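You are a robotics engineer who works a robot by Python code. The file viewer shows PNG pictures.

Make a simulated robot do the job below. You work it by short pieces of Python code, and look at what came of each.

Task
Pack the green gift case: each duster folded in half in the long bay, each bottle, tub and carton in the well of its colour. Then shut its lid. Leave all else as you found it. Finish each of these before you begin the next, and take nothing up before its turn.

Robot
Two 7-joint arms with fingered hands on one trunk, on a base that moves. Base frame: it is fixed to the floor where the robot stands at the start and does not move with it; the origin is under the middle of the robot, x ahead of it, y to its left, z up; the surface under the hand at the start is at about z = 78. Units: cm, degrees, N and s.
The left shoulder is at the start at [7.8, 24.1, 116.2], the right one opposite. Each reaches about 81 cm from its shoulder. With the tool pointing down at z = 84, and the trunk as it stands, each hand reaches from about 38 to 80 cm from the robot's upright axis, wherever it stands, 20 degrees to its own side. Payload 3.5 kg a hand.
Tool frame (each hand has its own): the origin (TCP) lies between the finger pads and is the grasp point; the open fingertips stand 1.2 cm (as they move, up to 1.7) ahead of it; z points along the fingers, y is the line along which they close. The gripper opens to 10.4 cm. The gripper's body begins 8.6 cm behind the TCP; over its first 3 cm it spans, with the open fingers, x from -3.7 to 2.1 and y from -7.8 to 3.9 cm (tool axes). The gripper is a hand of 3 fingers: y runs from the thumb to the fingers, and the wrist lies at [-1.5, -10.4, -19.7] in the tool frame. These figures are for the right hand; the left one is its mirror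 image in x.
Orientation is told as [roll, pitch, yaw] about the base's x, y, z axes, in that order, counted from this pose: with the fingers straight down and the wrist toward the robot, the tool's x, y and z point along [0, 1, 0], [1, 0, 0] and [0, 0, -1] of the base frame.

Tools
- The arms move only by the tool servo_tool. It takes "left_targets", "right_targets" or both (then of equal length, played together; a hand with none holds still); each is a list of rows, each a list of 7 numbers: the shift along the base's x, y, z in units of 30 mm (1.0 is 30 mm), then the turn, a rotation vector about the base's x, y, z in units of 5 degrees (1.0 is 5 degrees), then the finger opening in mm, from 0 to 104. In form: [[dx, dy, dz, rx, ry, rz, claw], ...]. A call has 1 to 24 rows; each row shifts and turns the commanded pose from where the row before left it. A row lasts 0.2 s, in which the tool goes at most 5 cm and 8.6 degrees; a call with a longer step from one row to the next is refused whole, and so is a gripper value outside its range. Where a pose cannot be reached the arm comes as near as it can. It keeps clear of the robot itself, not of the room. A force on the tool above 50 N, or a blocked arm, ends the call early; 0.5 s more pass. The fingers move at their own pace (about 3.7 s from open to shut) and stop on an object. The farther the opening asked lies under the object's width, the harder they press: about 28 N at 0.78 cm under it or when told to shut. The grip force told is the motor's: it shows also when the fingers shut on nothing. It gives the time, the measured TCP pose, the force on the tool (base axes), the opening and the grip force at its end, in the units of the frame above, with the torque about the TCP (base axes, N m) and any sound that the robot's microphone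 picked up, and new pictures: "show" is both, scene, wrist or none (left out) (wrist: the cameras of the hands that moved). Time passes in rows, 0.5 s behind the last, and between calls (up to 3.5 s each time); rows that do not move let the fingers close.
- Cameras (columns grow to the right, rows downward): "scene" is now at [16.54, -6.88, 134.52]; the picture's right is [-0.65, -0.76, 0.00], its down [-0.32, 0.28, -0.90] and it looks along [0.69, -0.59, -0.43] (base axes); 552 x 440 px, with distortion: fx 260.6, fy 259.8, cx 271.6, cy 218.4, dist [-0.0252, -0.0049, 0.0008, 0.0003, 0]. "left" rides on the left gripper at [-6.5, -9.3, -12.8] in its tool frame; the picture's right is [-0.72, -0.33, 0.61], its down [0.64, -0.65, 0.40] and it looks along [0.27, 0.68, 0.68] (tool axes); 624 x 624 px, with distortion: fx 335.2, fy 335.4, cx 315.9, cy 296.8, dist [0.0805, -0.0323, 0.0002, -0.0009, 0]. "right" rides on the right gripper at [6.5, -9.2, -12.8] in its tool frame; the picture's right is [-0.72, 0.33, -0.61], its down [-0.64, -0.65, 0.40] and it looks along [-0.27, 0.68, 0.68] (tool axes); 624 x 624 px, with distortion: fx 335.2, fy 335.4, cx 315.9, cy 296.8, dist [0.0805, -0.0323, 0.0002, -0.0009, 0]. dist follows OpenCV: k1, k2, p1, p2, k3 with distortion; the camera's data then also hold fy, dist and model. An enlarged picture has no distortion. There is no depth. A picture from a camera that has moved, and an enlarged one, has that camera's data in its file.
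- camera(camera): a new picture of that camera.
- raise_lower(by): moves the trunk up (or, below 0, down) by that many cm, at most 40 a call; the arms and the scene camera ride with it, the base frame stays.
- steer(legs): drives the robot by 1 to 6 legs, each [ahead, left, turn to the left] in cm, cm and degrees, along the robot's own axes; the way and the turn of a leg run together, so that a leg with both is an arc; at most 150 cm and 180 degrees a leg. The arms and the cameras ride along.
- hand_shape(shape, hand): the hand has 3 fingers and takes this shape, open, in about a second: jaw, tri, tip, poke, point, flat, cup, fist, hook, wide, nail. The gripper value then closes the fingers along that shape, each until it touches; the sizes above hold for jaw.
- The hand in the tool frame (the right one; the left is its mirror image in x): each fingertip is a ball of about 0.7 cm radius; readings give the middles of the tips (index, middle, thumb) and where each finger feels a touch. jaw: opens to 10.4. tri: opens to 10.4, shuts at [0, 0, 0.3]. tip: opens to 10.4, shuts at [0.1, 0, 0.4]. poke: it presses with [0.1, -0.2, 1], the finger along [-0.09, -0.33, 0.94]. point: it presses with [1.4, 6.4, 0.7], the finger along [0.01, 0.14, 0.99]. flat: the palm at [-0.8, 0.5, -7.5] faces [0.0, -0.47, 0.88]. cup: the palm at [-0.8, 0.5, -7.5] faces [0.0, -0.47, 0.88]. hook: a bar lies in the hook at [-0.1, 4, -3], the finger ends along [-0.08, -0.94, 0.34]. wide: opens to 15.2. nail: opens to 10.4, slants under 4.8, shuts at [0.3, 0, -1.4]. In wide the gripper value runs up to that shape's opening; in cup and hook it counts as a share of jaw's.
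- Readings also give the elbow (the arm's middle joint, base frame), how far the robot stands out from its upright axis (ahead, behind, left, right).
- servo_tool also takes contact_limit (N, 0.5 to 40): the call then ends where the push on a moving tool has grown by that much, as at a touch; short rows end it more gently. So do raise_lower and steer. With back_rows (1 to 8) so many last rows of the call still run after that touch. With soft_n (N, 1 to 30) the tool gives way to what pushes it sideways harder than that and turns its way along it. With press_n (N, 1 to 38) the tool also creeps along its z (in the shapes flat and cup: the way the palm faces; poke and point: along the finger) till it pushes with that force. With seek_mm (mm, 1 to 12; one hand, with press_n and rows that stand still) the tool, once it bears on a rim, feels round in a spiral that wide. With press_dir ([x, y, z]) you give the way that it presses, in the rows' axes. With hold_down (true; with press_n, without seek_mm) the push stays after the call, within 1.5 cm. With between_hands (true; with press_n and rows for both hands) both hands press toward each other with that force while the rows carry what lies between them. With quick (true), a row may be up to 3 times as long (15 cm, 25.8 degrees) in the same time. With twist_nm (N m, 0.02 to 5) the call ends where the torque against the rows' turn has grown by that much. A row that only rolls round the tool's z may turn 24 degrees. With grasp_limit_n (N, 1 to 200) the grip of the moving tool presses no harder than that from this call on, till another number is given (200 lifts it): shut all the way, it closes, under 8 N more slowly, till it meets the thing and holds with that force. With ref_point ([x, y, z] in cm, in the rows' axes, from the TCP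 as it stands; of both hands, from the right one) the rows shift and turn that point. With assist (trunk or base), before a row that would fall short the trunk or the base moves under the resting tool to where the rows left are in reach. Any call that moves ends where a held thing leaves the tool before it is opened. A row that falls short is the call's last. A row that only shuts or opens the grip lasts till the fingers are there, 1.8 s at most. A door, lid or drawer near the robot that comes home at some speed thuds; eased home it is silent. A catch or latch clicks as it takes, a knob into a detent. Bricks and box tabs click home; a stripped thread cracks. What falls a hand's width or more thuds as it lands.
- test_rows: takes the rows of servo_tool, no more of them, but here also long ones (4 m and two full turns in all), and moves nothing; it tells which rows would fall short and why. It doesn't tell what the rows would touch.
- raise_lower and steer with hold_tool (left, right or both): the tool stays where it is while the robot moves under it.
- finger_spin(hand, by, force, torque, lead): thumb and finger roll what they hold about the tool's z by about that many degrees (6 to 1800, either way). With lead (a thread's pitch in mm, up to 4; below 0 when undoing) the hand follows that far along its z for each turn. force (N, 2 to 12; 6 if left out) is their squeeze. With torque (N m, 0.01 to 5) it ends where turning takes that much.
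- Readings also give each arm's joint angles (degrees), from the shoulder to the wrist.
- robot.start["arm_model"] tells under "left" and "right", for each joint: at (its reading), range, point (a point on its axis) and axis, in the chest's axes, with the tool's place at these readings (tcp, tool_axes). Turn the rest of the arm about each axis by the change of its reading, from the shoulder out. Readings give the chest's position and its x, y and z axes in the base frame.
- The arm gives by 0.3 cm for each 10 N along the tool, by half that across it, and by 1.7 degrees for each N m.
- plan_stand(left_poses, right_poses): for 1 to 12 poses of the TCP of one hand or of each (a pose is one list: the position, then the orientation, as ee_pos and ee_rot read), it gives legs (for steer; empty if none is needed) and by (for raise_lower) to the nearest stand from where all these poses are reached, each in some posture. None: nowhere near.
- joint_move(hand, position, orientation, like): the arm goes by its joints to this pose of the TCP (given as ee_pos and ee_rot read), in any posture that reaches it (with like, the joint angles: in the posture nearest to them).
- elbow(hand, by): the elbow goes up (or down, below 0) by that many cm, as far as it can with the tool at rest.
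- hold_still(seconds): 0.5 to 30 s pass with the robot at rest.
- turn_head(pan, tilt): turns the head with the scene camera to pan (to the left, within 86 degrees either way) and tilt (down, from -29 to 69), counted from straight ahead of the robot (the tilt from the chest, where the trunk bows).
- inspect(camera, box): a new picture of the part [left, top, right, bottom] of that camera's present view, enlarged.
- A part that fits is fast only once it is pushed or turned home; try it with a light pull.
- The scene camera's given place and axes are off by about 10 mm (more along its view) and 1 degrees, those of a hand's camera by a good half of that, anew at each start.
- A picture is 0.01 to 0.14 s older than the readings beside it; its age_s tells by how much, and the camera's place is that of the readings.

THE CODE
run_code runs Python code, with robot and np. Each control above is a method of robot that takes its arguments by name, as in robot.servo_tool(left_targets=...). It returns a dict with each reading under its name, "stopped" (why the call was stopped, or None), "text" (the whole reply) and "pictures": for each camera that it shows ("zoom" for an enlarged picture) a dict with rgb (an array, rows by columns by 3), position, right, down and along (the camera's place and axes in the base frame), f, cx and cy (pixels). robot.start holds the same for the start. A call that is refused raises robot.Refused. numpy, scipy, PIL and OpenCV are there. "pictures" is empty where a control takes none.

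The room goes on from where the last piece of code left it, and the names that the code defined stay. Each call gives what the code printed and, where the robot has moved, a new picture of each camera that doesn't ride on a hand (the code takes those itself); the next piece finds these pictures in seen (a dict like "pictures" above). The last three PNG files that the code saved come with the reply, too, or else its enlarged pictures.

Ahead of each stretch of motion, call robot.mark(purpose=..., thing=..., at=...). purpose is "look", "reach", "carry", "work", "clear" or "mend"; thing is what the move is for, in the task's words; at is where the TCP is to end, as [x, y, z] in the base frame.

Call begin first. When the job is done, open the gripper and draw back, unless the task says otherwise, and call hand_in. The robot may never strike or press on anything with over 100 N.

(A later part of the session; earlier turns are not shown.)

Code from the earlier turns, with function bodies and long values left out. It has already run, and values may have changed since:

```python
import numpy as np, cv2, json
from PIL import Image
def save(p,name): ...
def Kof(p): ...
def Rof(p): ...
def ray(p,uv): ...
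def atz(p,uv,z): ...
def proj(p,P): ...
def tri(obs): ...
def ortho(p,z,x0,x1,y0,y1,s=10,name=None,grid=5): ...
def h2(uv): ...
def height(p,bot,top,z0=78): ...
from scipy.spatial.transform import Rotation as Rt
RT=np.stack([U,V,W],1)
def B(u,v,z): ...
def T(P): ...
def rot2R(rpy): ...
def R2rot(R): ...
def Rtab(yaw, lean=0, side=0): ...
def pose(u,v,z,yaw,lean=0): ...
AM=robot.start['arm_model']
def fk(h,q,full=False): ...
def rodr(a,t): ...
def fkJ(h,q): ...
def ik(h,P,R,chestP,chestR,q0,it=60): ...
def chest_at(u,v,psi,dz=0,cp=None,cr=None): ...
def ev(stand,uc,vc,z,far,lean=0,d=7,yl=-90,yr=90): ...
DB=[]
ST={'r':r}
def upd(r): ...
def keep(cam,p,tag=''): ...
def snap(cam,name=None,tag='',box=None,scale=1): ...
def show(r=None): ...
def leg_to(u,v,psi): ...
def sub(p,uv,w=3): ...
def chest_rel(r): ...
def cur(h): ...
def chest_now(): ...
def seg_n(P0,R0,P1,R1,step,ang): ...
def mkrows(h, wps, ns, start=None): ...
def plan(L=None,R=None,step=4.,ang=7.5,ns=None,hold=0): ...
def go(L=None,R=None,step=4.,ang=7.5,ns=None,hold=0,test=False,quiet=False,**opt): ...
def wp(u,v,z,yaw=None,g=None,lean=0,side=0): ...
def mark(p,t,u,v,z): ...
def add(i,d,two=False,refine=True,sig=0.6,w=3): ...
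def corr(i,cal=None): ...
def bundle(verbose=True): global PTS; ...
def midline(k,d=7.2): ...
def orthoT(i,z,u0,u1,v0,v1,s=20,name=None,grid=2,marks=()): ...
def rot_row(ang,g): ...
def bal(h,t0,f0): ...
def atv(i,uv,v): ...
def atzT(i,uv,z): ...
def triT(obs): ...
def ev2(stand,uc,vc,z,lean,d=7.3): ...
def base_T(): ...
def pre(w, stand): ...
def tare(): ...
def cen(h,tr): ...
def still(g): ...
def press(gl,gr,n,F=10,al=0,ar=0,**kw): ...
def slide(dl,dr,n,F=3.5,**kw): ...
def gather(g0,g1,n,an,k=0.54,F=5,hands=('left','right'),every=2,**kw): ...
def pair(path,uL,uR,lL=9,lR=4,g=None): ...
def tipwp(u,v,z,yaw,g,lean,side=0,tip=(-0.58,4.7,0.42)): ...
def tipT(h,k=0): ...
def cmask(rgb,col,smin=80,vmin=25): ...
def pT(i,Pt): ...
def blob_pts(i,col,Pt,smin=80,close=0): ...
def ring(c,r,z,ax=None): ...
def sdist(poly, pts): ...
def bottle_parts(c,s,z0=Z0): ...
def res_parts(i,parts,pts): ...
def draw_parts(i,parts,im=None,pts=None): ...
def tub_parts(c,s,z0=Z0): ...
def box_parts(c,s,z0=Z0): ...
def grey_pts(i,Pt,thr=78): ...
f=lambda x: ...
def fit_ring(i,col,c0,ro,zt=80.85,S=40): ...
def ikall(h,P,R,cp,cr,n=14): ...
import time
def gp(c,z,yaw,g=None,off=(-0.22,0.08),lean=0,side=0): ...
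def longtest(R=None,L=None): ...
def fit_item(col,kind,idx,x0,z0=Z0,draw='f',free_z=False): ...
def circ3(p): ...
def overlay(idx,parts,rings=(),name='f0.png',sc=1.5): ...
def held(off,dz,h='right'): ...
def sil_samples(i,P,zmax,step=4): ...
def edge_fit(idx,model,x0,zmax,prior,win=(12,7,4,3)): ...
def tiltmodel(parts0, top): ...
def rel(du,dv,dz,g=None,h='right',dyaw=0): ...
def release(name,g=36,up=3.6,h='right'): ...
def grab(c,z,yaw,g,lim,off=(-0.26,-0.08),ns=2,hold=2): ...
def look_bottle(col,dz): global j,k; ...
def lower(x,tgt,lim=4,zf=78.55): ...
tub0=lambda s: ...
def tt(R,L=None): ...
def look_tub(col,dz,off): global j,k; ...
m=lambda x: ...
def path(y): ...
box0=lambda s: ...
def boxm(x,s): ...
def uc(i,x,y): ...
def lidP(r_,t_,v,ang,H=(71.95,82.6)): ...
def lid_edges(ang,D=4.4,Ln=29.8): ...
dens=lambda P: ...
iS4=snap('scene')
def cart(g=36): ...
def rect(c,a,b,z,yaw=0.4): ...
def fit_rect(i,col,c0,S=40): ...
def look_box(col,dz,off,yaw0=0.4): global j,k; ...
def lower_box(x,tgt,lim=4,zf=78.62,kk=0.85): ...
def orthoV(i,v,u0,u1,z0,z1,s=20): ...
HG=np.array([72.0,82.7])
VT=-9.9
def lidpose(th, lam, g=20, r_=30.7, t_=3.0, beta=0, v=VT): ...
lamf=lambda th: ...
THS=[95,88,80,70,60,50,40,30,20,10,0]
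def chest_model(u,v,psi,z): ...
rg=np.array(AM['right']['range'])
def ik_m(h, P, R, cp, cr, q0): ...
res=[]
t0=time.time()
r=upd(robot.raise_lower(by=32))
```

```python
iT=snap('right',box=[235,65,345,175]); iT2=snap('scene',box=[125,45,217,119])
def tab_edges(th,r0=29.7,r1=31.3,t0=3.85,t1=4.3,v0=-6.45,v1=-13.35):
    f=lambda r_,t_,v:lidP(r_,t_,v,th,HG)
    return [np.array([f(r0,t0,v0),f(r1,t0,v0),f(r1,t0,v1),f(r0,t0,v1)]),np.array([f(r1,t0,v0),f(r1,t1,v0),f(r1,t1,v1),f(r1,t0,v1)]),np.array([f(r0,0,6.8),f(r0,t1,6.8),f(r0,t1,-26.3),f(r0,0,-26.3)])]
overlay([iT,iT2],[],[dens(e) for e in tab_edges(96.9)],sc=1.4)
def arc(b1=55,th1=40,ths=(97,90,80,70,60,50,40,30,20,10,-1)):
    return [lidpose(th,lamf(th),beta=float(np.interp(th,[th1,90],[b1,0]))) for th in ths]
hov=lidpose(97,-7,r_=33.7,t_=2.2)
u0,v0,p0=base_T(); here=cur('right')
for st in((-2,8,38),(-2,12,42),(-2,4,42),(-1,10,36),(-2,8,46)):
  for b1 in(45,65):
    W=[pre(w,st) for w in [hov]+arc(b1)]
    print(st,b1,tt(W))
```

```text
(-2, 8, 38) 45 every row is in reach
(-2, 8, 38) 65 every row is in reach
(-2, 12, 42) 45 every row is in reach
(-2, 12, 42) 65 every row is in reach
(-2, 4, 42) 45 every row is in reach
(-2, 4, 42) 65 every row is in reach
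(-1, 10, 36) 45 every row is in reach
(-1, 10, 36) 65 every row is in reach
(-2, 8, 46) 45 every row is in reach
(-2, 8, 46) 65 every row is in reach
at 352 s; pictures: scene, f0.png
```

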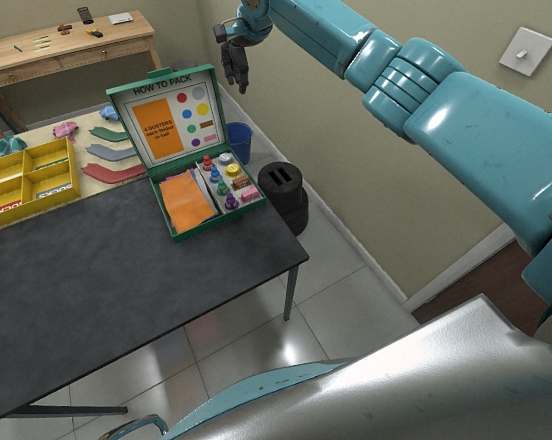

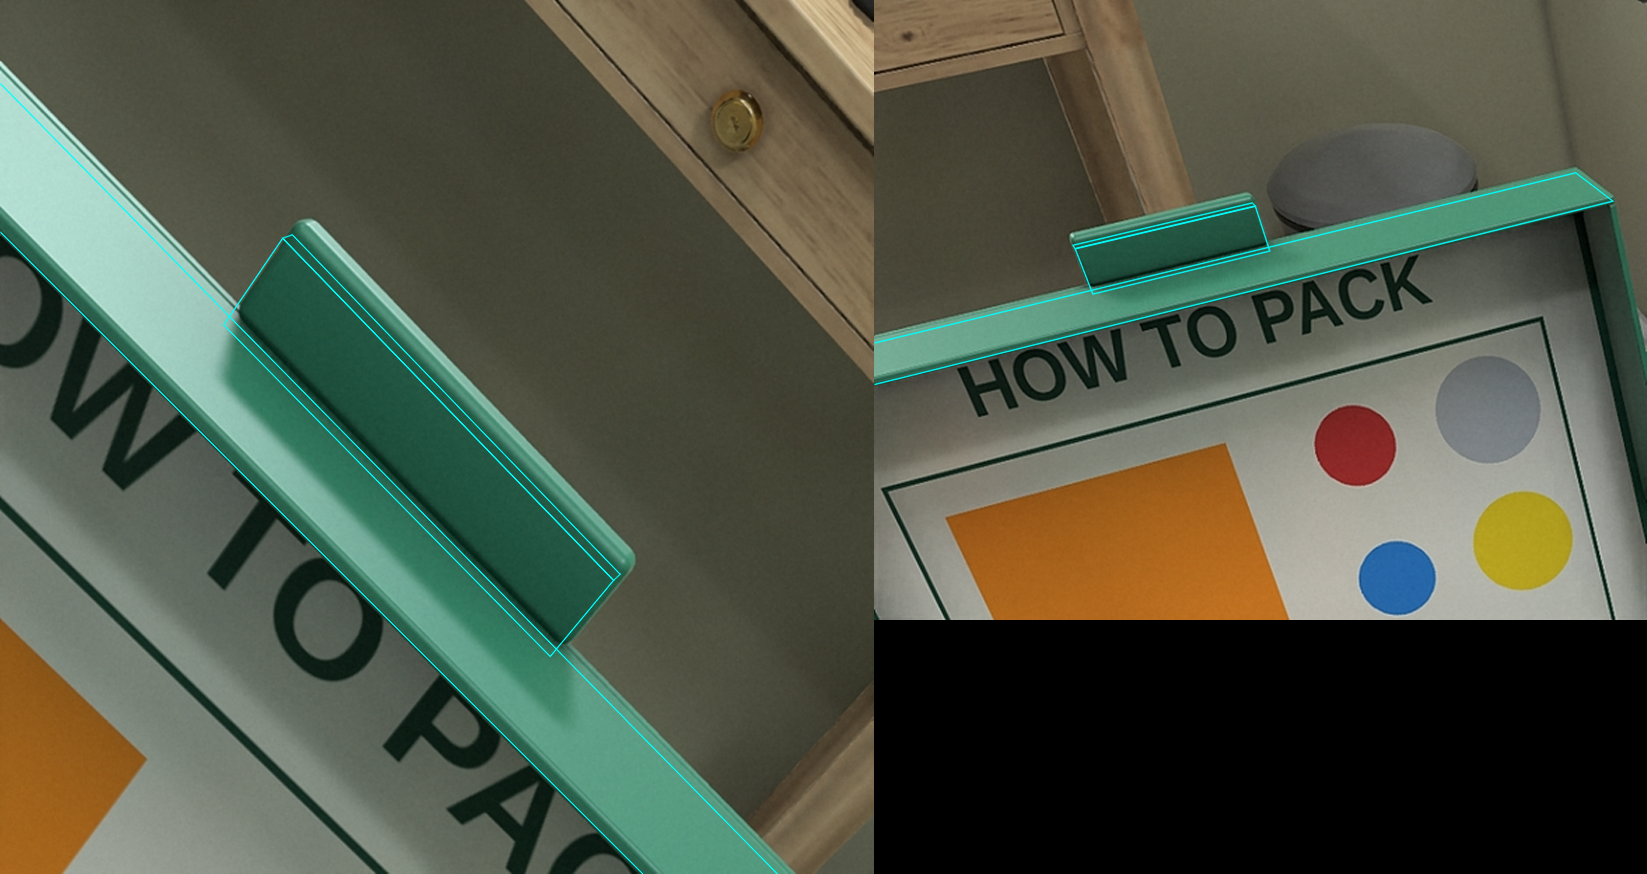

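```python
st=(-2,8,38); hw=(here[0],here[1],30)
mids=[(u0+(st[0]-u0)*f_,v0+(st[1]-v0)*f_,p0+(st[2]-p0)*f_) for f_ in(.25,.5,.75,1)]
W=[pre(hw,m_) for m_ in mids]+[pre(w,st) for w in [hov]+arc(55)]
print(tt(W)); print(leg_to(*st))
cp,cr=chest_now(); q=ST['r']['right_joint angles']
for w in W:
    q,e,pts=ik('right',w[0],w[1],cp,cr,q); print(np.round(q).astype(int),round(e,2))
```

```text
right hand would fall short: row 14, 15, 16 (row 14: joint 2, 3 at its end (1 is at the shoulder); short by 4.6 cm and 7.0 degrees; another posture of the arm reaches the last pose; with assist the robot looks for a place from which the rows are in reach)
[18.436921920455458, -1.8681025719905497, 45.4]
[ 67  45 -48  86  49 -78  33] 0.01
[ 50  75 -39 110  57 -75  46] 0.01
[ 41 116 -51 128  65 -47  64] 0.02
[ 50 145 -76 141  60 -30  67] 0.01
[ 73  50 -35  31  44 -69  10] 0.01
[ 74  47 -35  23  44 -63   7] 0.02
[ 55  60 -31  56  48 -71  24] 0.02
[ 28  76 -20  79  67 -60  36] 0.02
[  2 105 -33  96  92 -13  46] 0.02
[  7 110 -54 104  85  14  50] 0.03
[  7 106 -66 104  79  37  46] 0.01
[  4  98 -72  98  68  54  42] 0.01
[  3  93 -77  98  71  60  25] 0.03
[  0  84 -79  94  73  65  10] 0.02
[ -1  75 -80  86  72  68   0] 0.03
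[ -2  63 -81  72  71  71  -8] 0.01
at 352 s; pictures: scene
```

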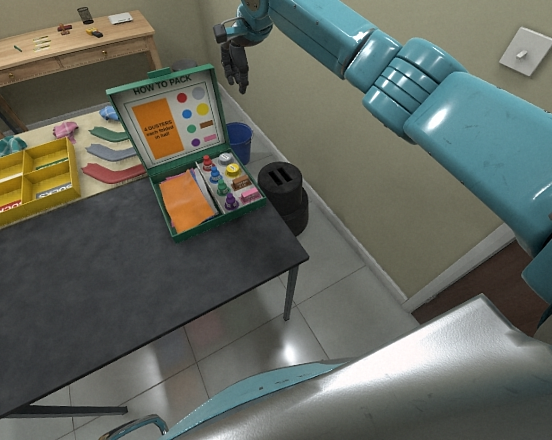

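```python
r=upd(robot.steer(legs=[leg_to(*st)])); show()
r=upd(robot.turn_head(pan=-52,tilt=42)); 
hov=lidpose(97,-7,r_=33.4,t_=2.2)
W=[wp(72,8,120,10,20,-3),hov]+arc(55); print(tt(W))
```

```text
t 354.9 stopped: None | base [-2.3  8.4] 37.7 chest [ -1.    9.  138.6]
  left [ 13.48  63.26 129.02] rpy [  0.4   0.1 -34.9] F [ 0.5 -0.6  0.1] gap 3.04 grip 0.0 q [69, 56, -33, 85, 101, -100, -44]
  right [ 64.03  35.99 120.6 ] rpy [ 0.9 -2.1 45.2] F [-1.   0.1  0.5] gap 3.04 grip 0.1 q [79, 16, -53, 49, 48, -68, 17]
every row is in reach
at 356 s; pictures: scene
```

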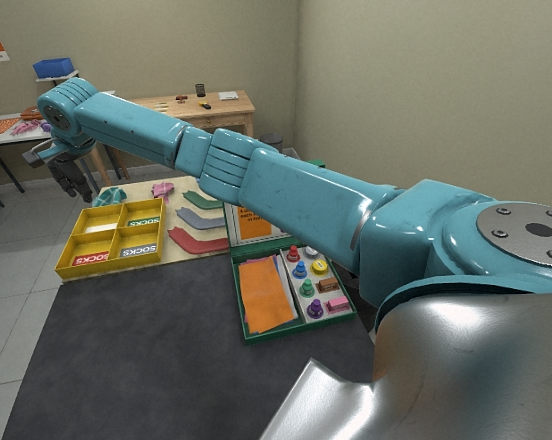

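```python
r=go(None,[wp(73,6,119.6,10,20,-3),lidpose(97,-7,r_=34.5,t_=2.0,v=-7.5),hov],step=[4.4,4.2,2.0]); print(r['right_fingertips'],[tipT('right',i) for i in range(3)])
j=snap('right',box=[130,250,430,550]); k=snap('scene')
overlay([j,k],[],[dens(e) for e in tab_edges(96.9,r0=29.85,r1=31.55)],sc=1.4)
```

```text
t 360.1 stopped: None | base [-2.3  8.4] 37.7 chest [ -1.    9.  138.6]
  left [ 13.46  63.24 129.05] rpy [  0.4   0.1 -34.9] F [ 0.4 -0.9  0. ] gap 3.04 grip 0.0 q [69, 56, -33, 85, 101, -100, -44]
  right [ 80.02 -10.04 115.61] rpy [-0.1  7.1  0.1] F [-1.   0.6  0.9] gap 1.91 grip 0.1 q [72, 53, -41, 36, 49, -69, 13]
  > right joints allow a turn about the tool's z of: [30.0, -10.0]
[[0.63, 1.71, 0.43], [-1.08, 1.69, 0.39], [0.03, -1.8, 0.31]] [array([ 81.66,  -9.4 , 114.97]), array([ 81.65, -11.11, 115.02]), array([ 78.19, -10.01, 115.52])]
at 360 s; pictures: scene, f0.png
```

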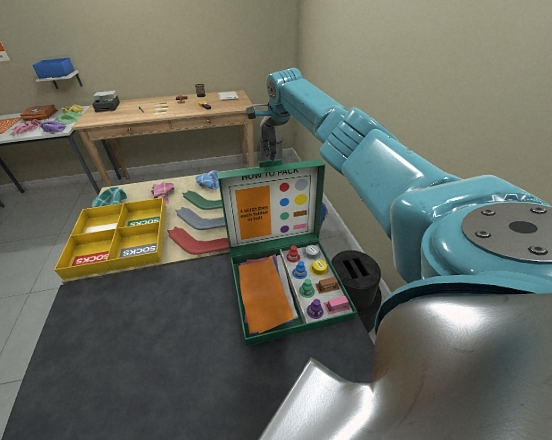

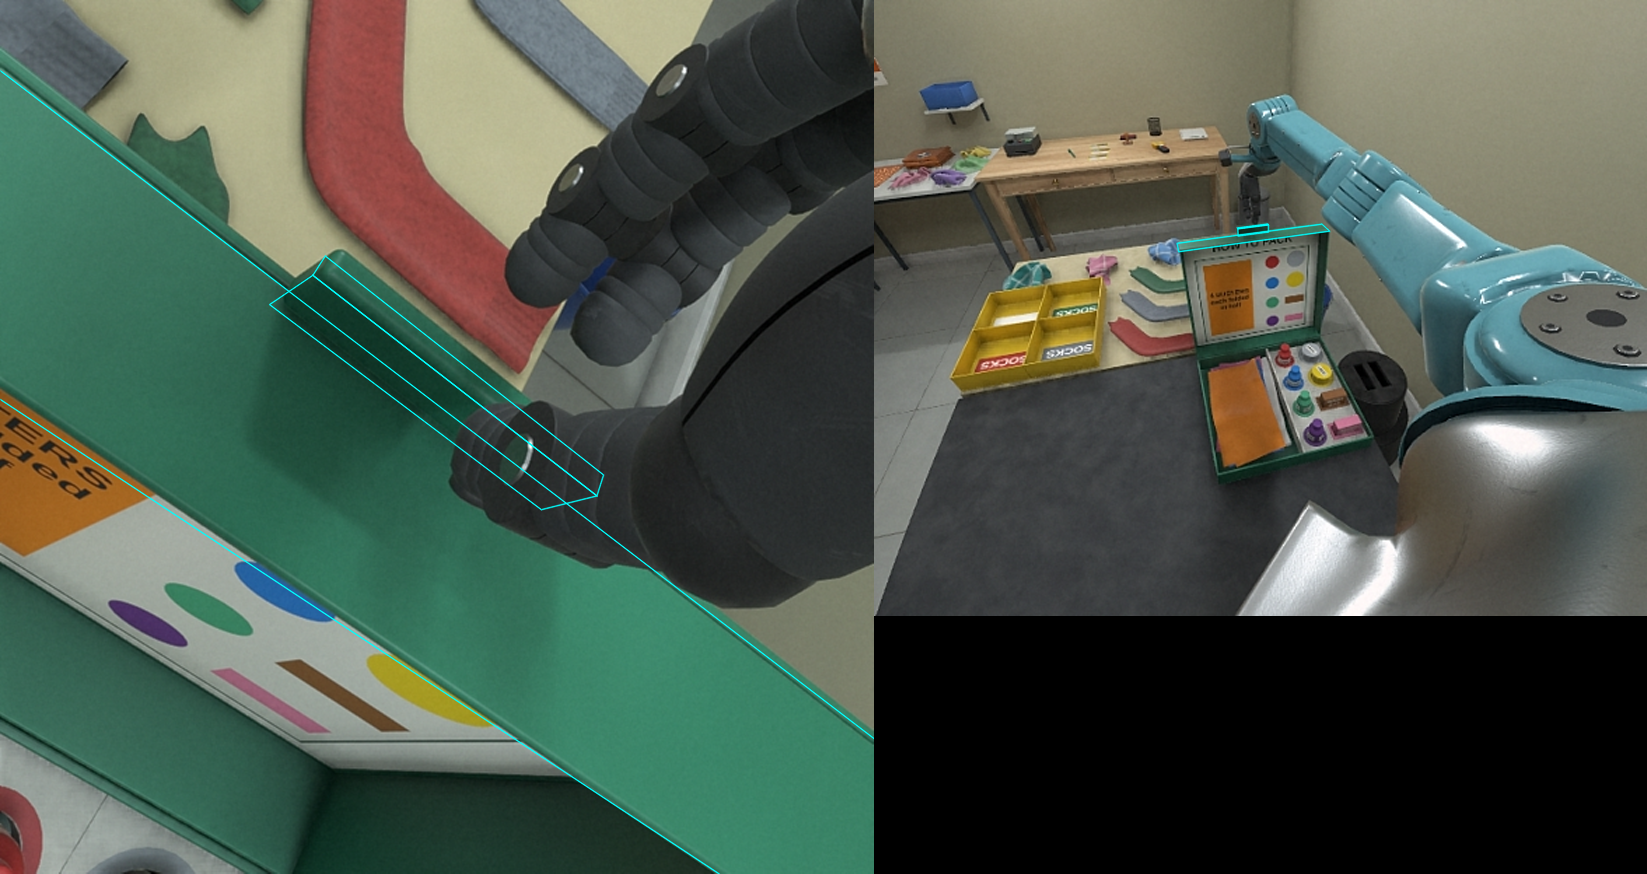

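```python
s_=lambda x,y:((x+.5)/1.4-.5,(y+.5)/1.4-.5)
def rt(P,th=96.9):
    a=np.radians(th); d=np.array([P[0],P[2]])-HG; return round(float(d@[-np.cos(a),np.sin(a)]),2),round(float(d@[np.sin(a),np.cos(a)]),2),round(float(P[1]),2)
for nm,a,b in(('top near',(324,266),(295,223)),('top far',(338,249),(308,217)),('base',(284,293),(238,309))):
    X,res_=triT([(j,s_(*a)),(iT,s_(*b))]); print(nm,X,res_,rt(X))
# rim and back edge of the front wall: line-line via planes
def edge_uz(obs):
    A=[];b=[]
    for i,uv in obs:
        P1=atzT(i,uv,100.); C=T(corr(i)['position']); d=P1-C; n=np.array([d[2],-d[0]]); n/=np.linalg.norm(n); A.append(n); b.append(n@C[[0,2]])
    x=np.linalg.lstsq(np.array(A),np.array(b),rcond=None)[0]; return np.array([x[0],0,x[1]])
for nm,a,b in(('rim',(155,498),(310,520)),('back',(150,172),(150,213))):
    X=edge_uz([(j,s_(*a)),(iT,s_(*b))]); print(nm,np.round(X,2),rt(X))
jj=snap('right'); 
Image.fromarray(np.hstack([orthoV(iT2,-26.3,66,86,76,118),orthoV(iS4,6.85,66,86,76,118),orthoV(jj,-25.9,66,86,76,118)])).save('o.png')
```

```text
top near [ 79.86  -6.49 113.53] [0.05 0.05] (31.55, 4.1, -6.49)
top far [ 80.25  -6.52 113.57] [0.05 0.05] (31.64, 4.48, -6.52)
base [ 79.69  -6.5  111.96] [0.05 0.05] (29.97, 4.12, -6.5)
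rim [ 75.61   0.   112.41] (29.93, 0.02, 0.0)
back [ 80.04   0.   111.84] (29.9, 4.48, 0.0)
at 360 s; pictures: o.png
```

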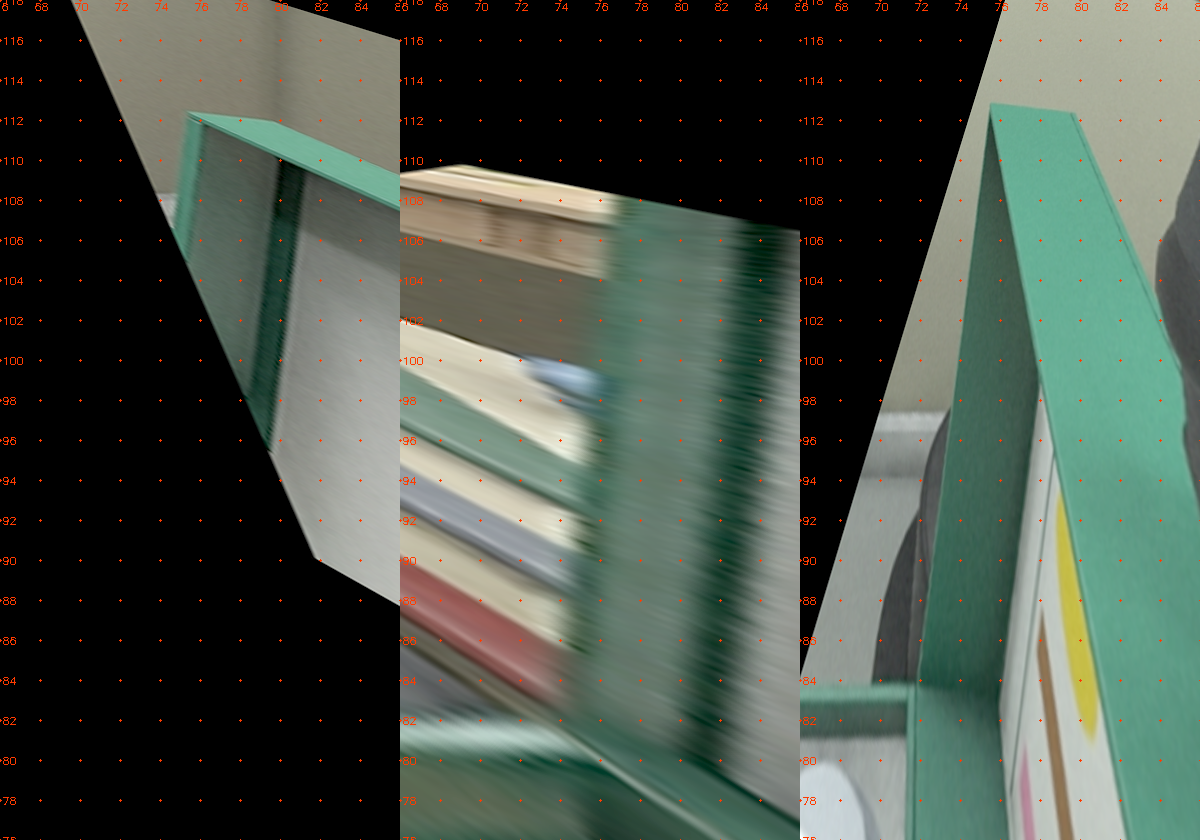

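```python
def LP(th,b1=55):
    g=20 if th>52 else 24
    return lidpose(th,lamf(th),g=g,r_=float(np.interp(th,[72,86],[30.95,30.85])),t_=3.3,beta=float(np.interp(th,[40,88],[b1,0])))
W=[LP(t_) for t_ in(94.9,90,85,80,70,60,50,40,30,20,10,-1)]; t=tt(W); print(t); assert 'every' in t
r=go(None,[LP(94.9)],ns=[3],contact_limit=4); print([tipT('right',i) for i in range(3)])
assert r['stopped'] is None
E=T(LP(0)[0]); mark('work','lid of the gift case',*E)
W=[LP(t_) for t_ in(93,91,89,87,85,83,81,79,77,75)]
r=go(None,W,ns=[1]*len(W),contact_limit=8); print([tipT('right',i) for i in range(3)],r['right_ft_torque'])
j=snap('right',box=[130,250,430,550]); k=snap('scene',box=[190,100,390,360])
overlay([j,k],[],[dens(e) for e in tab_edges(75,r0=29.93,r1=31.6,t0=4.1,t1=4.5)],sc=1.3)
```

```text
every row is in reach
t 361.5 stopped: None | base [-2.3  8.4] 37.7 chest [ -1.    9.  138.6]
  left [ 13.46  63.25 129.04] rpy [  0.4   0.1 -34.9] F [ 0.2 -1.   0. ] gap 3.04 grip 0.1 q [69, 56, -33, 85, 101, -100, -44]
  right [ 79.75  -9.87 113.26] rpy [0.3 6.5 0.2] F [-0.9  0.2  1. ] gap 1.91 grip 0.1 q [67, 54, -40, 39, 50, -67, 16]
  > right joints allow a turn about the tool's z of: [40.0, -20.0]
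[array([ 81.4 ,  -9.24, 112.64]), array([ 81.39, -10.95, 112.68]), array([ 77.93,  -9.85, 113.16])]
t 366.2 stopped: None | base [-2.3  8.4] 37.7 chest [ -1.1   9.  138.6]
  left [ 13.44  63.22 129.06] rpy [  0.4   0.1 -34.9] F [ 0.  -1.   0.1] gap 3.04 grip 0.0 q [69, 56, -33, 85, 101, -100, -44]
  right [ 69.01  -9.82 113.63] rpy [14.1  0.7  3.6] F [0.4 0.6 1.1] gap 1.99 grip 0.1 q [31, 90, -41, 90, 76, -42, 46]
  > right_touch: [[0.65, 1.02, 0.57], -, -]
  > right joints allow a turn about the tool's z of: [120.0, -80.0]
[array([ 70.66,  -9.  , 113.35]), array([ 70.74, -10.66, 112.97]), array([ 67.2 ,  -9.83, 113.36])] [-0.16, 0.1, -0.08]
at 366 s; pictures: scene, f0.png
```

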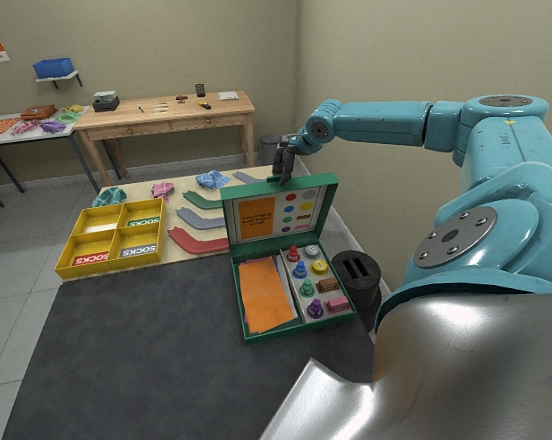

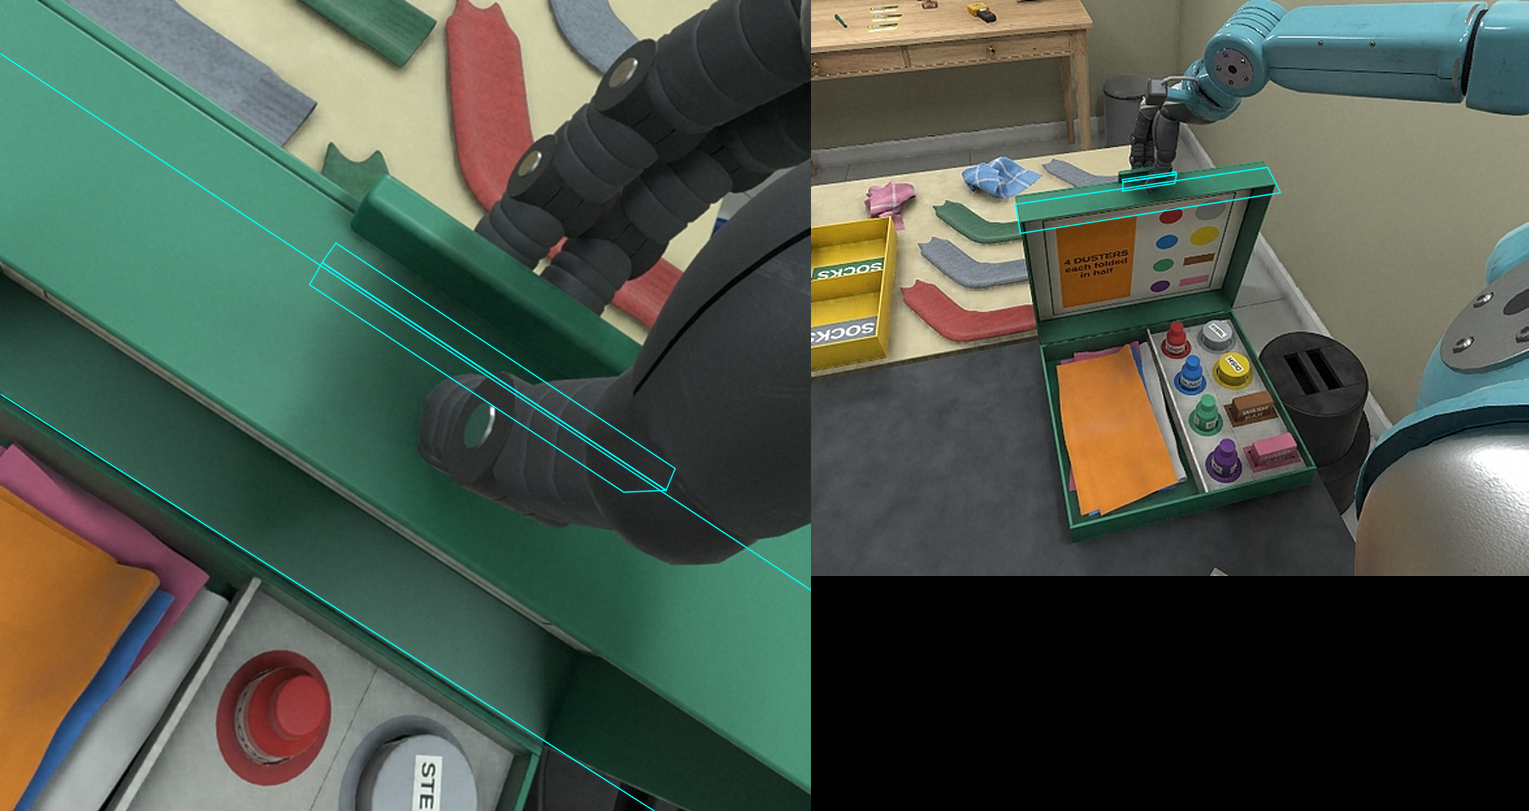

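```python
W=[LP(t_) for t_ in range(72,38,-3)]
t=robot.test_rows(**plan(None,W,ns=[1]*len(W))[0])['text'].split('\n')[0]; print(t); assert 'every' in t
r=go(None,W,ns=[1]*len(W)); print([tipT('right',i) for i in range(3)],r['right_ft_torque'])
j=snap('right',box=[130,250,430,550]); k=snap('scene',box=[190,150,390,360])
overlay([j,k],[],[dens(e) for e in tab_edges(39,r0=29.93,r1=31.6,t0=4.1,t1=4.5)],sc=1.3)
```

```text
every row is in reach
t 369.1 stopped: None | base [-2.3  8.4] 37.7 chest [ -1.1   9.  138.6]
  left [ 13.45  63.23 129.06] rpy [  0.4   0.1 -34.9] F [ 0.  -0.3 -0.1] gap 3.04 grip 0.1 q [69, 56, -33, 85, 101, -100, -44]
  right [ 51.46  -9.25 105.87] rpy [ 36.  -28.5  29.3] F [-0.9  1.2  0.7] gap 2.3 grip 0.0 q [8, 98, -76, 99, 68, 54, 41]
  > right_touch: [-, -, [-0.47, -2.15, -1.65]]
  > right joints allow a turn about the tool's z of: [220.0, -280.0]
[array([ 52.53,  -7.73, 106.85]), array([ 53.72,  -8.79, 105.92]), array([ 49.92,  -9.91, 104.72])] [-0.22, 0.06, -0.17]
at 369 s; pictures: scene, f0.png
```

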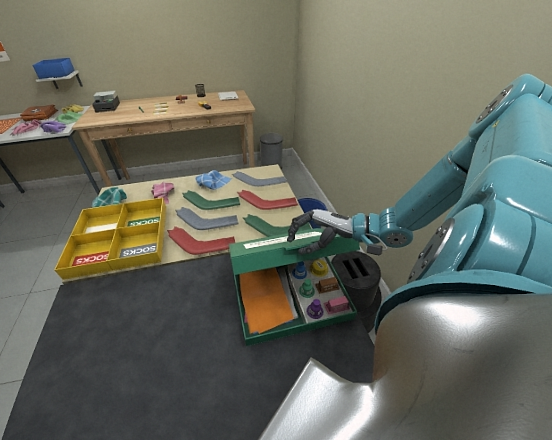

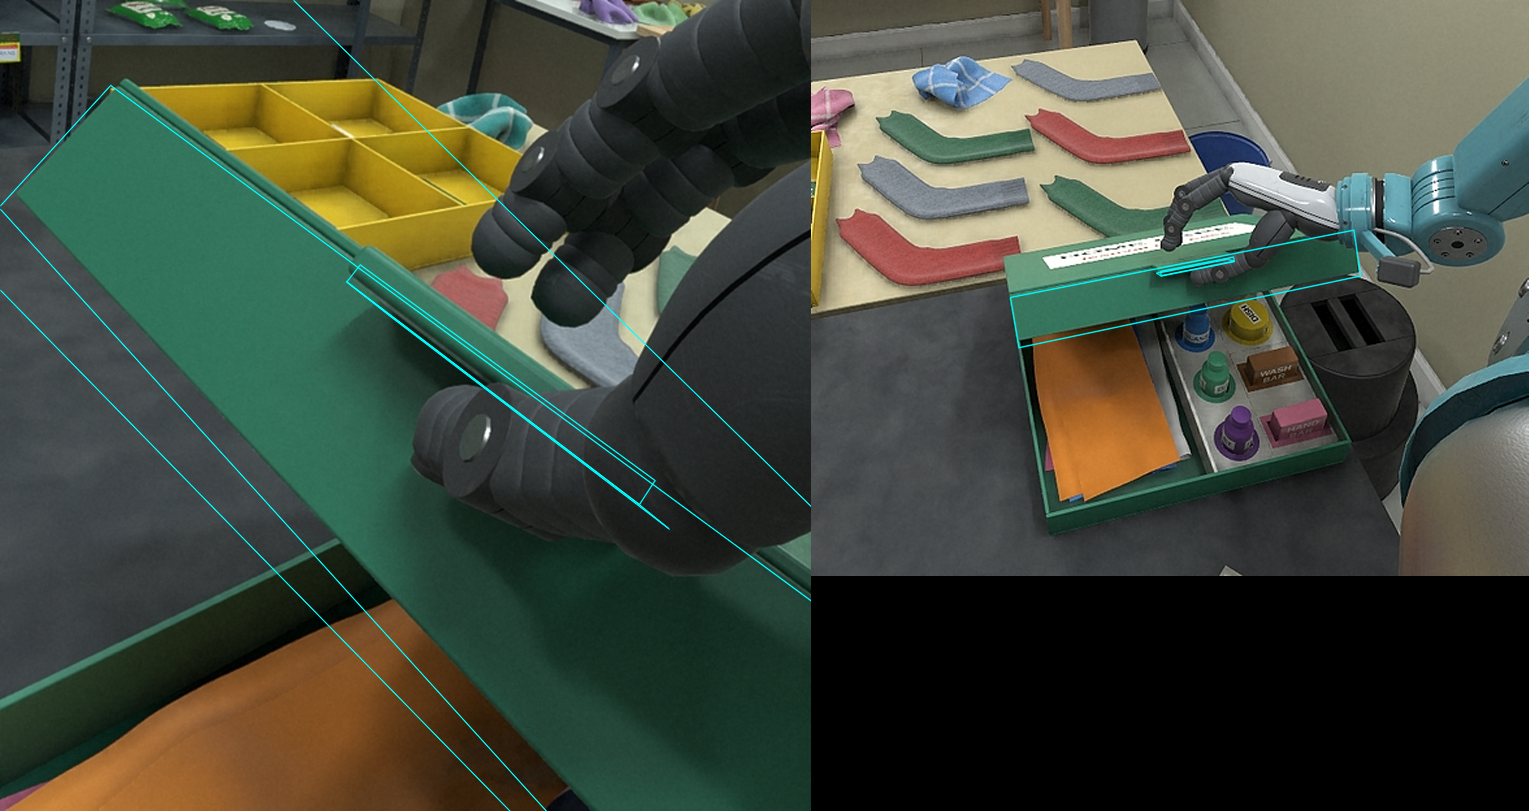

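```python
W=[LP(t_) for t_ in (36,33,30,27,24,21,18,15,12.5,10,8,6.5)]
t=robot.test_rows(**plan(None,W,ns=[1]*len(W))[0])['text'].split('\n')[0]; print(t); assert 'every' in t
r=go(None,W,ns=[1]*len(W)); assert r['stopped'] is None
W=[LP(t_) for t_ in (5.6,4.7,3.8,3,2.2,1.5,0.8,0.2,-0.4,-1.0,-1.5)]
r=go(None,W,ns=[1]*len(W),contact_limit=5); print([tipT('right',i) for i in range(3)],r['right_ft_torque'])
j=snap('right',box=[60,200,430,570]); k=snap('scene',box=[220,225,380,353])
overlay([j,k],[],[dens(e) for e in tab_edges(0,r0=29.93,r1=31.6,t0=4.1,t1=4.5)],sc=1.3)
Image.fromarray(DB[j]['p']['rgb']).save('r.png')
```

```text
every row is in reach
t 371.9 stopped: None | base [-2.3  8.4] 37.7 chest [ -1.1   9.  138.6]
  left [ 13.45  63.23 129.06] rpy [  0.4   0.1 -34.9] F [ 0.1 -0.3  0.2] gap 3.04 grip 0.0 q [69, 56, -33, 85, 101, -100, -44]
  right [42.56 -8.93 90.98] rpy [  7.1 -41.   50. ] F [-2.2  0.4  0.9] gap 2.46 grip 0.1 q [0, 72, -83, 84, 73, 70, -5]
  > right_touch: [[0.71, 1.47, 0.84], -, [-0.42, -2.52, -2.09]]
  > right joints allow a turn about the tool's z of: [110.0, -210.0]
t 374.3 stopped: stopped in row 10 (right hand): the force on the tool changed by as much as was asked; the commanded pose now lies on the row's line, as far along as the tool got | base [-2.3  8.4] 37.7 chest [ -1.1   9.  138.6]
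  left [ 13.42  63.2  129.06] rpy [  0.4   0.1 -34.9] F [-0.2 -0.4  0.3] gap 3.04 grip 0.1 q [69, 56, -33, 85, 101, -100, -44]
  right [41.81 -8.85 87.88] rpy [ -0.3 -42.5  54.8] F [-1.8 -2.   1.4] gap 2.5 grip 0.0 q [-2, 65, -82, 76, 72, 72, -10]
  > right_touch: [[0.59, 1.5, 0.77], [-0.69, 1.78, 1.23], [-0.43, -2.45, -1.92]]
  > right joints allow a turn about the tool's z of: [120.0, -140.0]
  > stopped in row 10 (right hand): the force on the tool changed by as much as was asked; the commanded pose now lies on the row's line, as far along as the tool got
[array([42.25, -7.05, 88.89]), array([43.71, -8.09, 88.91]), array([41.06, -9.9 , 86.32])] [-0.02, -0.09, -0.22]
at 374 s; pictures: scene, f0.png, r.png
```

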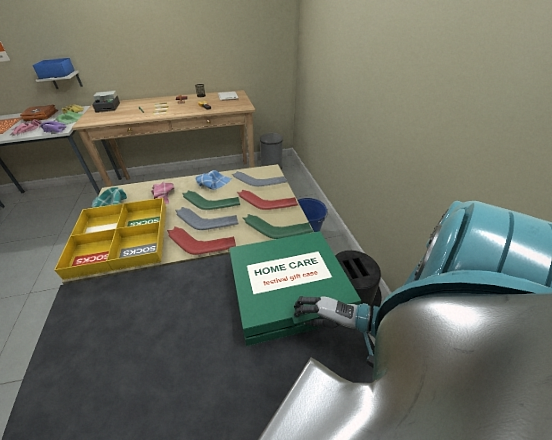

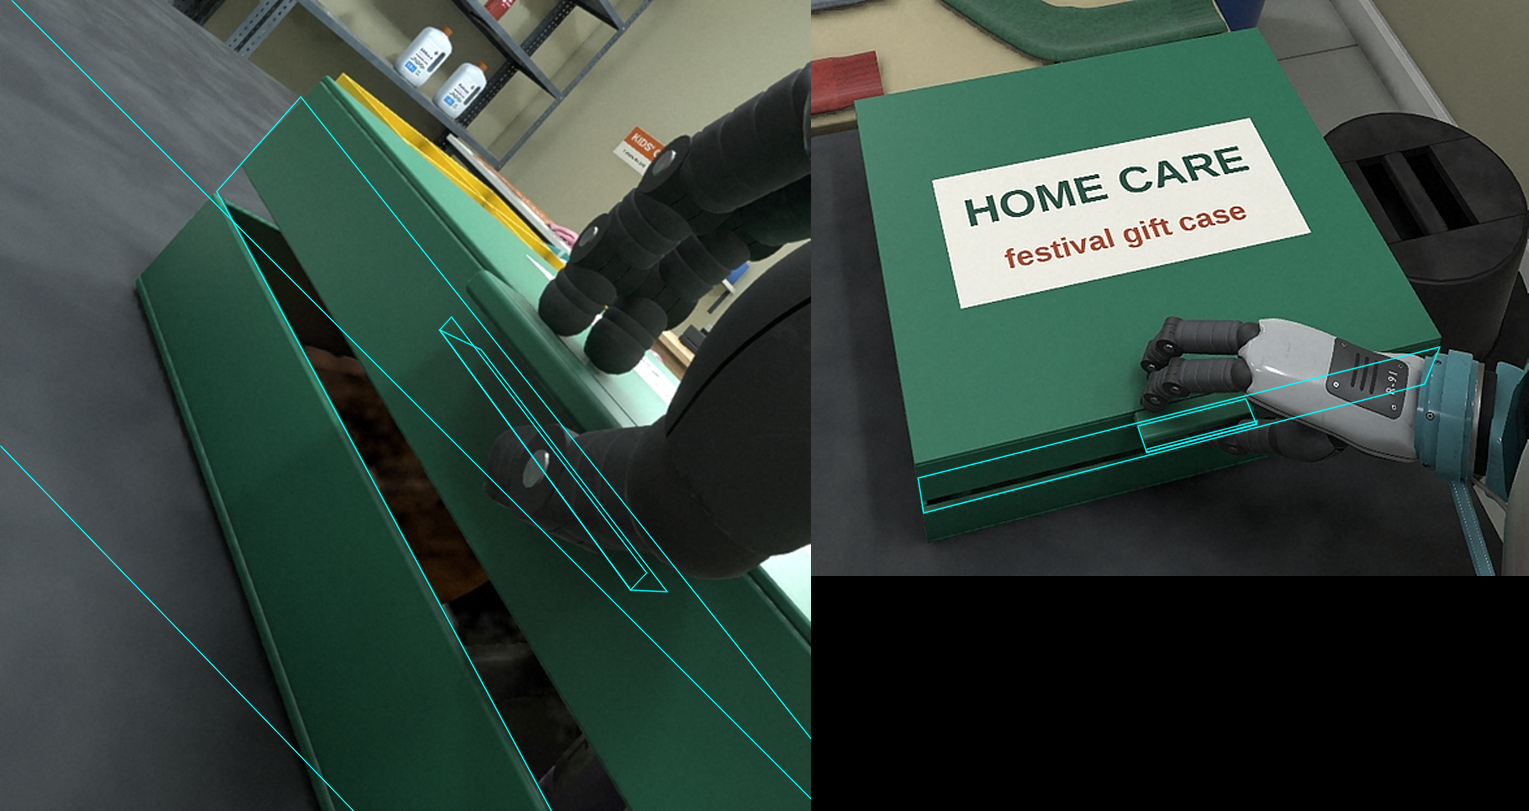

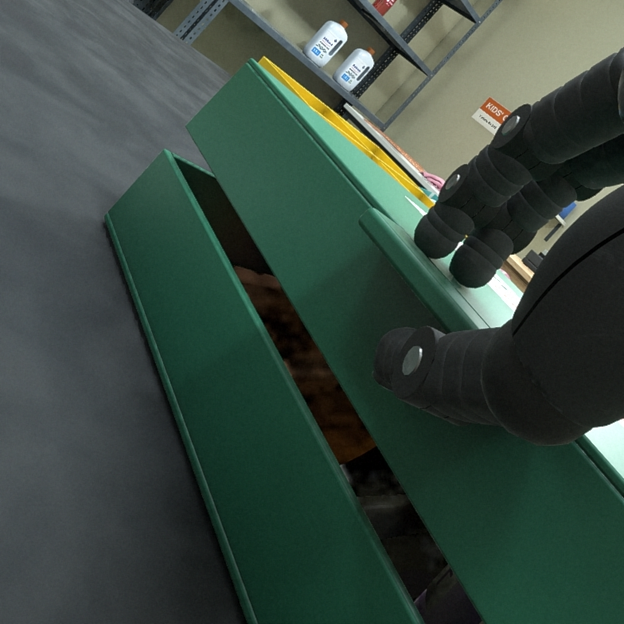

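```python
r=go(None,[rel(-0.15,0,-1.2)],ns=[6],contact_limit=8,hold=2); print([tipT('right',i) for i in range(3)],r['right_ft_torque'])
j=snap('right','r.png',box=[60,200,430,570]); k=snap('scene','s.png',box=[220,225,380,353])
```

```text
t 375.8 stopped: stopped in row 5 (right hand): the force on the tool changed by as much as was asked; the commanded pose now lies on the row's line, as far along as the tool got | base [-2.3  8.4] 37.7 chest [ -1.1   9.  138.6]
  left [ 13.4   63.23 129.05] rpy [  0.4   0.1 -34.9] F [ 0.  -0.4  0.4] gap 3.04 grip 0.0 q [69, 56, -33, 85, 101, -100, -44]
  right [41.77 -8.8  87.7 ] rpy [ -0.6 -42.7  55.1] F [-2.8 -1.3  4.5] gap 2.57 grip 0.0 q [-2, 64, -82, 75, 72, 73, -10]
  > right_touch: [[0.59, 1.49, 0.76], [-0.77, 1.87, 1.22], [-0.36, -2.47, -1.89]]
  > right joints allow a turn about the tool's z of: [120.0, -140.0]
  > stopped in row 5 (right hand): the force on the tool changed by as much as was asked; the commanded pose now lies on the row's line, as far along as the tool got
[array([42.2 , -7.  , 88.71]), array([43.66, -8.03, 88.74]), array([40.96, -9.9 , 86.15])] [-0.01, -0.19, -0.23]
at 376 s; pictures: scene, r.png, s.png
```

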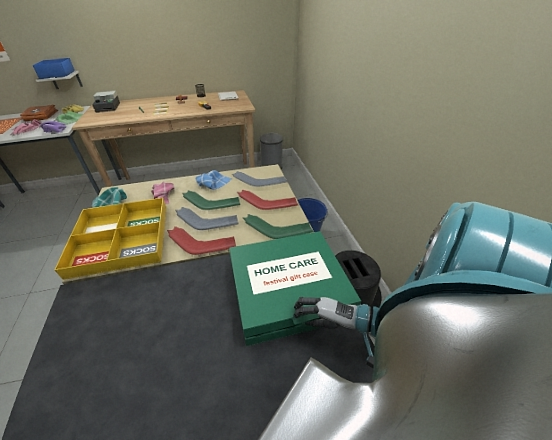

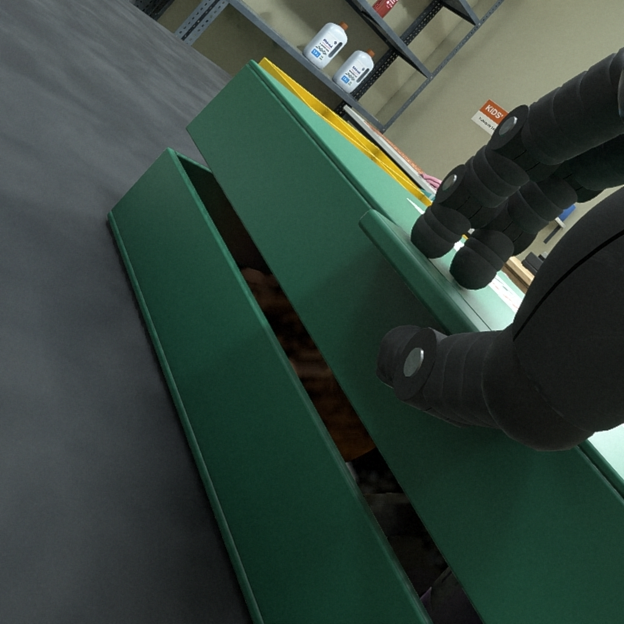

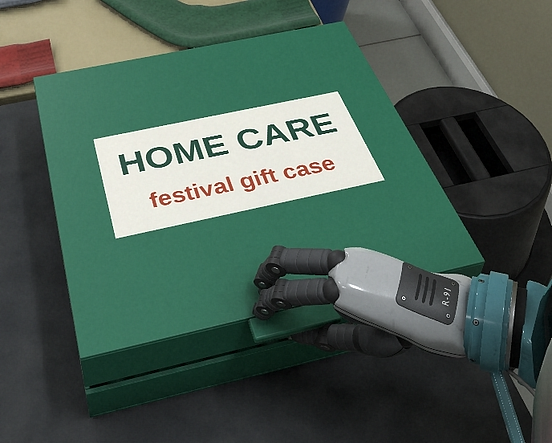

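```python
a1=snap('right',box=[140,270,270,400]); a2=snap('right',box=[220,410,380,570]); a3=snap('right',box=[280,500,404,624])
br=lambda i:(255*np.clip(cv2.GaussianBlur(DB[i]['p']['rgb'],(0,0),1.2)/255.*2.2,0,1)**0.55).astype(np.uint8)
Image.fromarray(np.hstack([br(a1),br(a2),br(a3)])).save('o.png')
# lid's inner depth from the earlier open view: inner corner of ceiling and hinge wall
Image.fromarray(np.hstack([orthoV(147,-25.85,68,84,78,116,s=22),orthoV(jj,-25.85,68,84,78,116,s=22),orthoV(j,6.85,38,54,76,114,s=22)])).save('o2.png')
print(r['text'])
```

```text
clock: 375.8
left_ee_pos: [33.25, 55.42, 129.05]
left_ee_rot: [0.4, 0.1, -53.9]
left_wrist_force: [-0.1, -0.4, 0.4]
left_ft_torque: [0.09, -0.01, 0.02]
left_finger_gap: 3.04
left_finger_force: 0.0
left_shape: jaw
left_fingertips: [[-0.52, 2.12, 0.38], [1.07, 2.22, 0.42], [0.07, -2.27, 0.36]]
left_joint angles: [68.7, 56.3, -33.3, 84.8, 101.2, -100.3, -44.5]
left_elbow: [5.0, 60.8, 133.7]
right_ee_pos: [36.63, -21.92, 87.7]
right_ee_rot: [-0.6, -42.7, 36.1]
right_wrist_force: [-3.1, -0.3, 4.5]
right_ft_torque: [-0.01, -0.19, -0.23]
right_finger_gap: 2.57
right_finger_force: 0.0
right_shape: jaw
right_fingertips: [[0.68, 1.95, 0.42], [-1.11, 1.96, 0.41], [0.04, -2.06, 0.21]]
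right_touch: [[0.59, 1.49, 0.76], [-0.77, 1.87, 1.22], [-0.36, -2.47, -1.89]]
right_joint angles: [-2.1, 64.4, -81.8, 75.0, 72.1, 72.7, -9.5]
right_elbow: [19.3, -38.1, 123.0]
right joints allow a turn about the tool's z of: [120.0, -140.0]
trunk travel left (down, up): [-48.0, 27.4]
robot x, y, heading: [0.51, 8.67, 18.7]
stands out: [50.0, 24.0, 55.0, 56.0]
chest position: [1.89, 8.85, 138.62]
chest axes: [[0.9469, 0.3202, -0.028], [-0.3203, 0.9473, -0.0002], [0.0265, 0.0092, 0.9996]]
head pan, tilt: [-52.0, 42.0]
stopped in row 5 (right hand): the force on the tool changed by as much as was asked; the commanded pose now lies on the row's line, as far along as the tool got
at 376 s; pictures: o.png, o2.png
```

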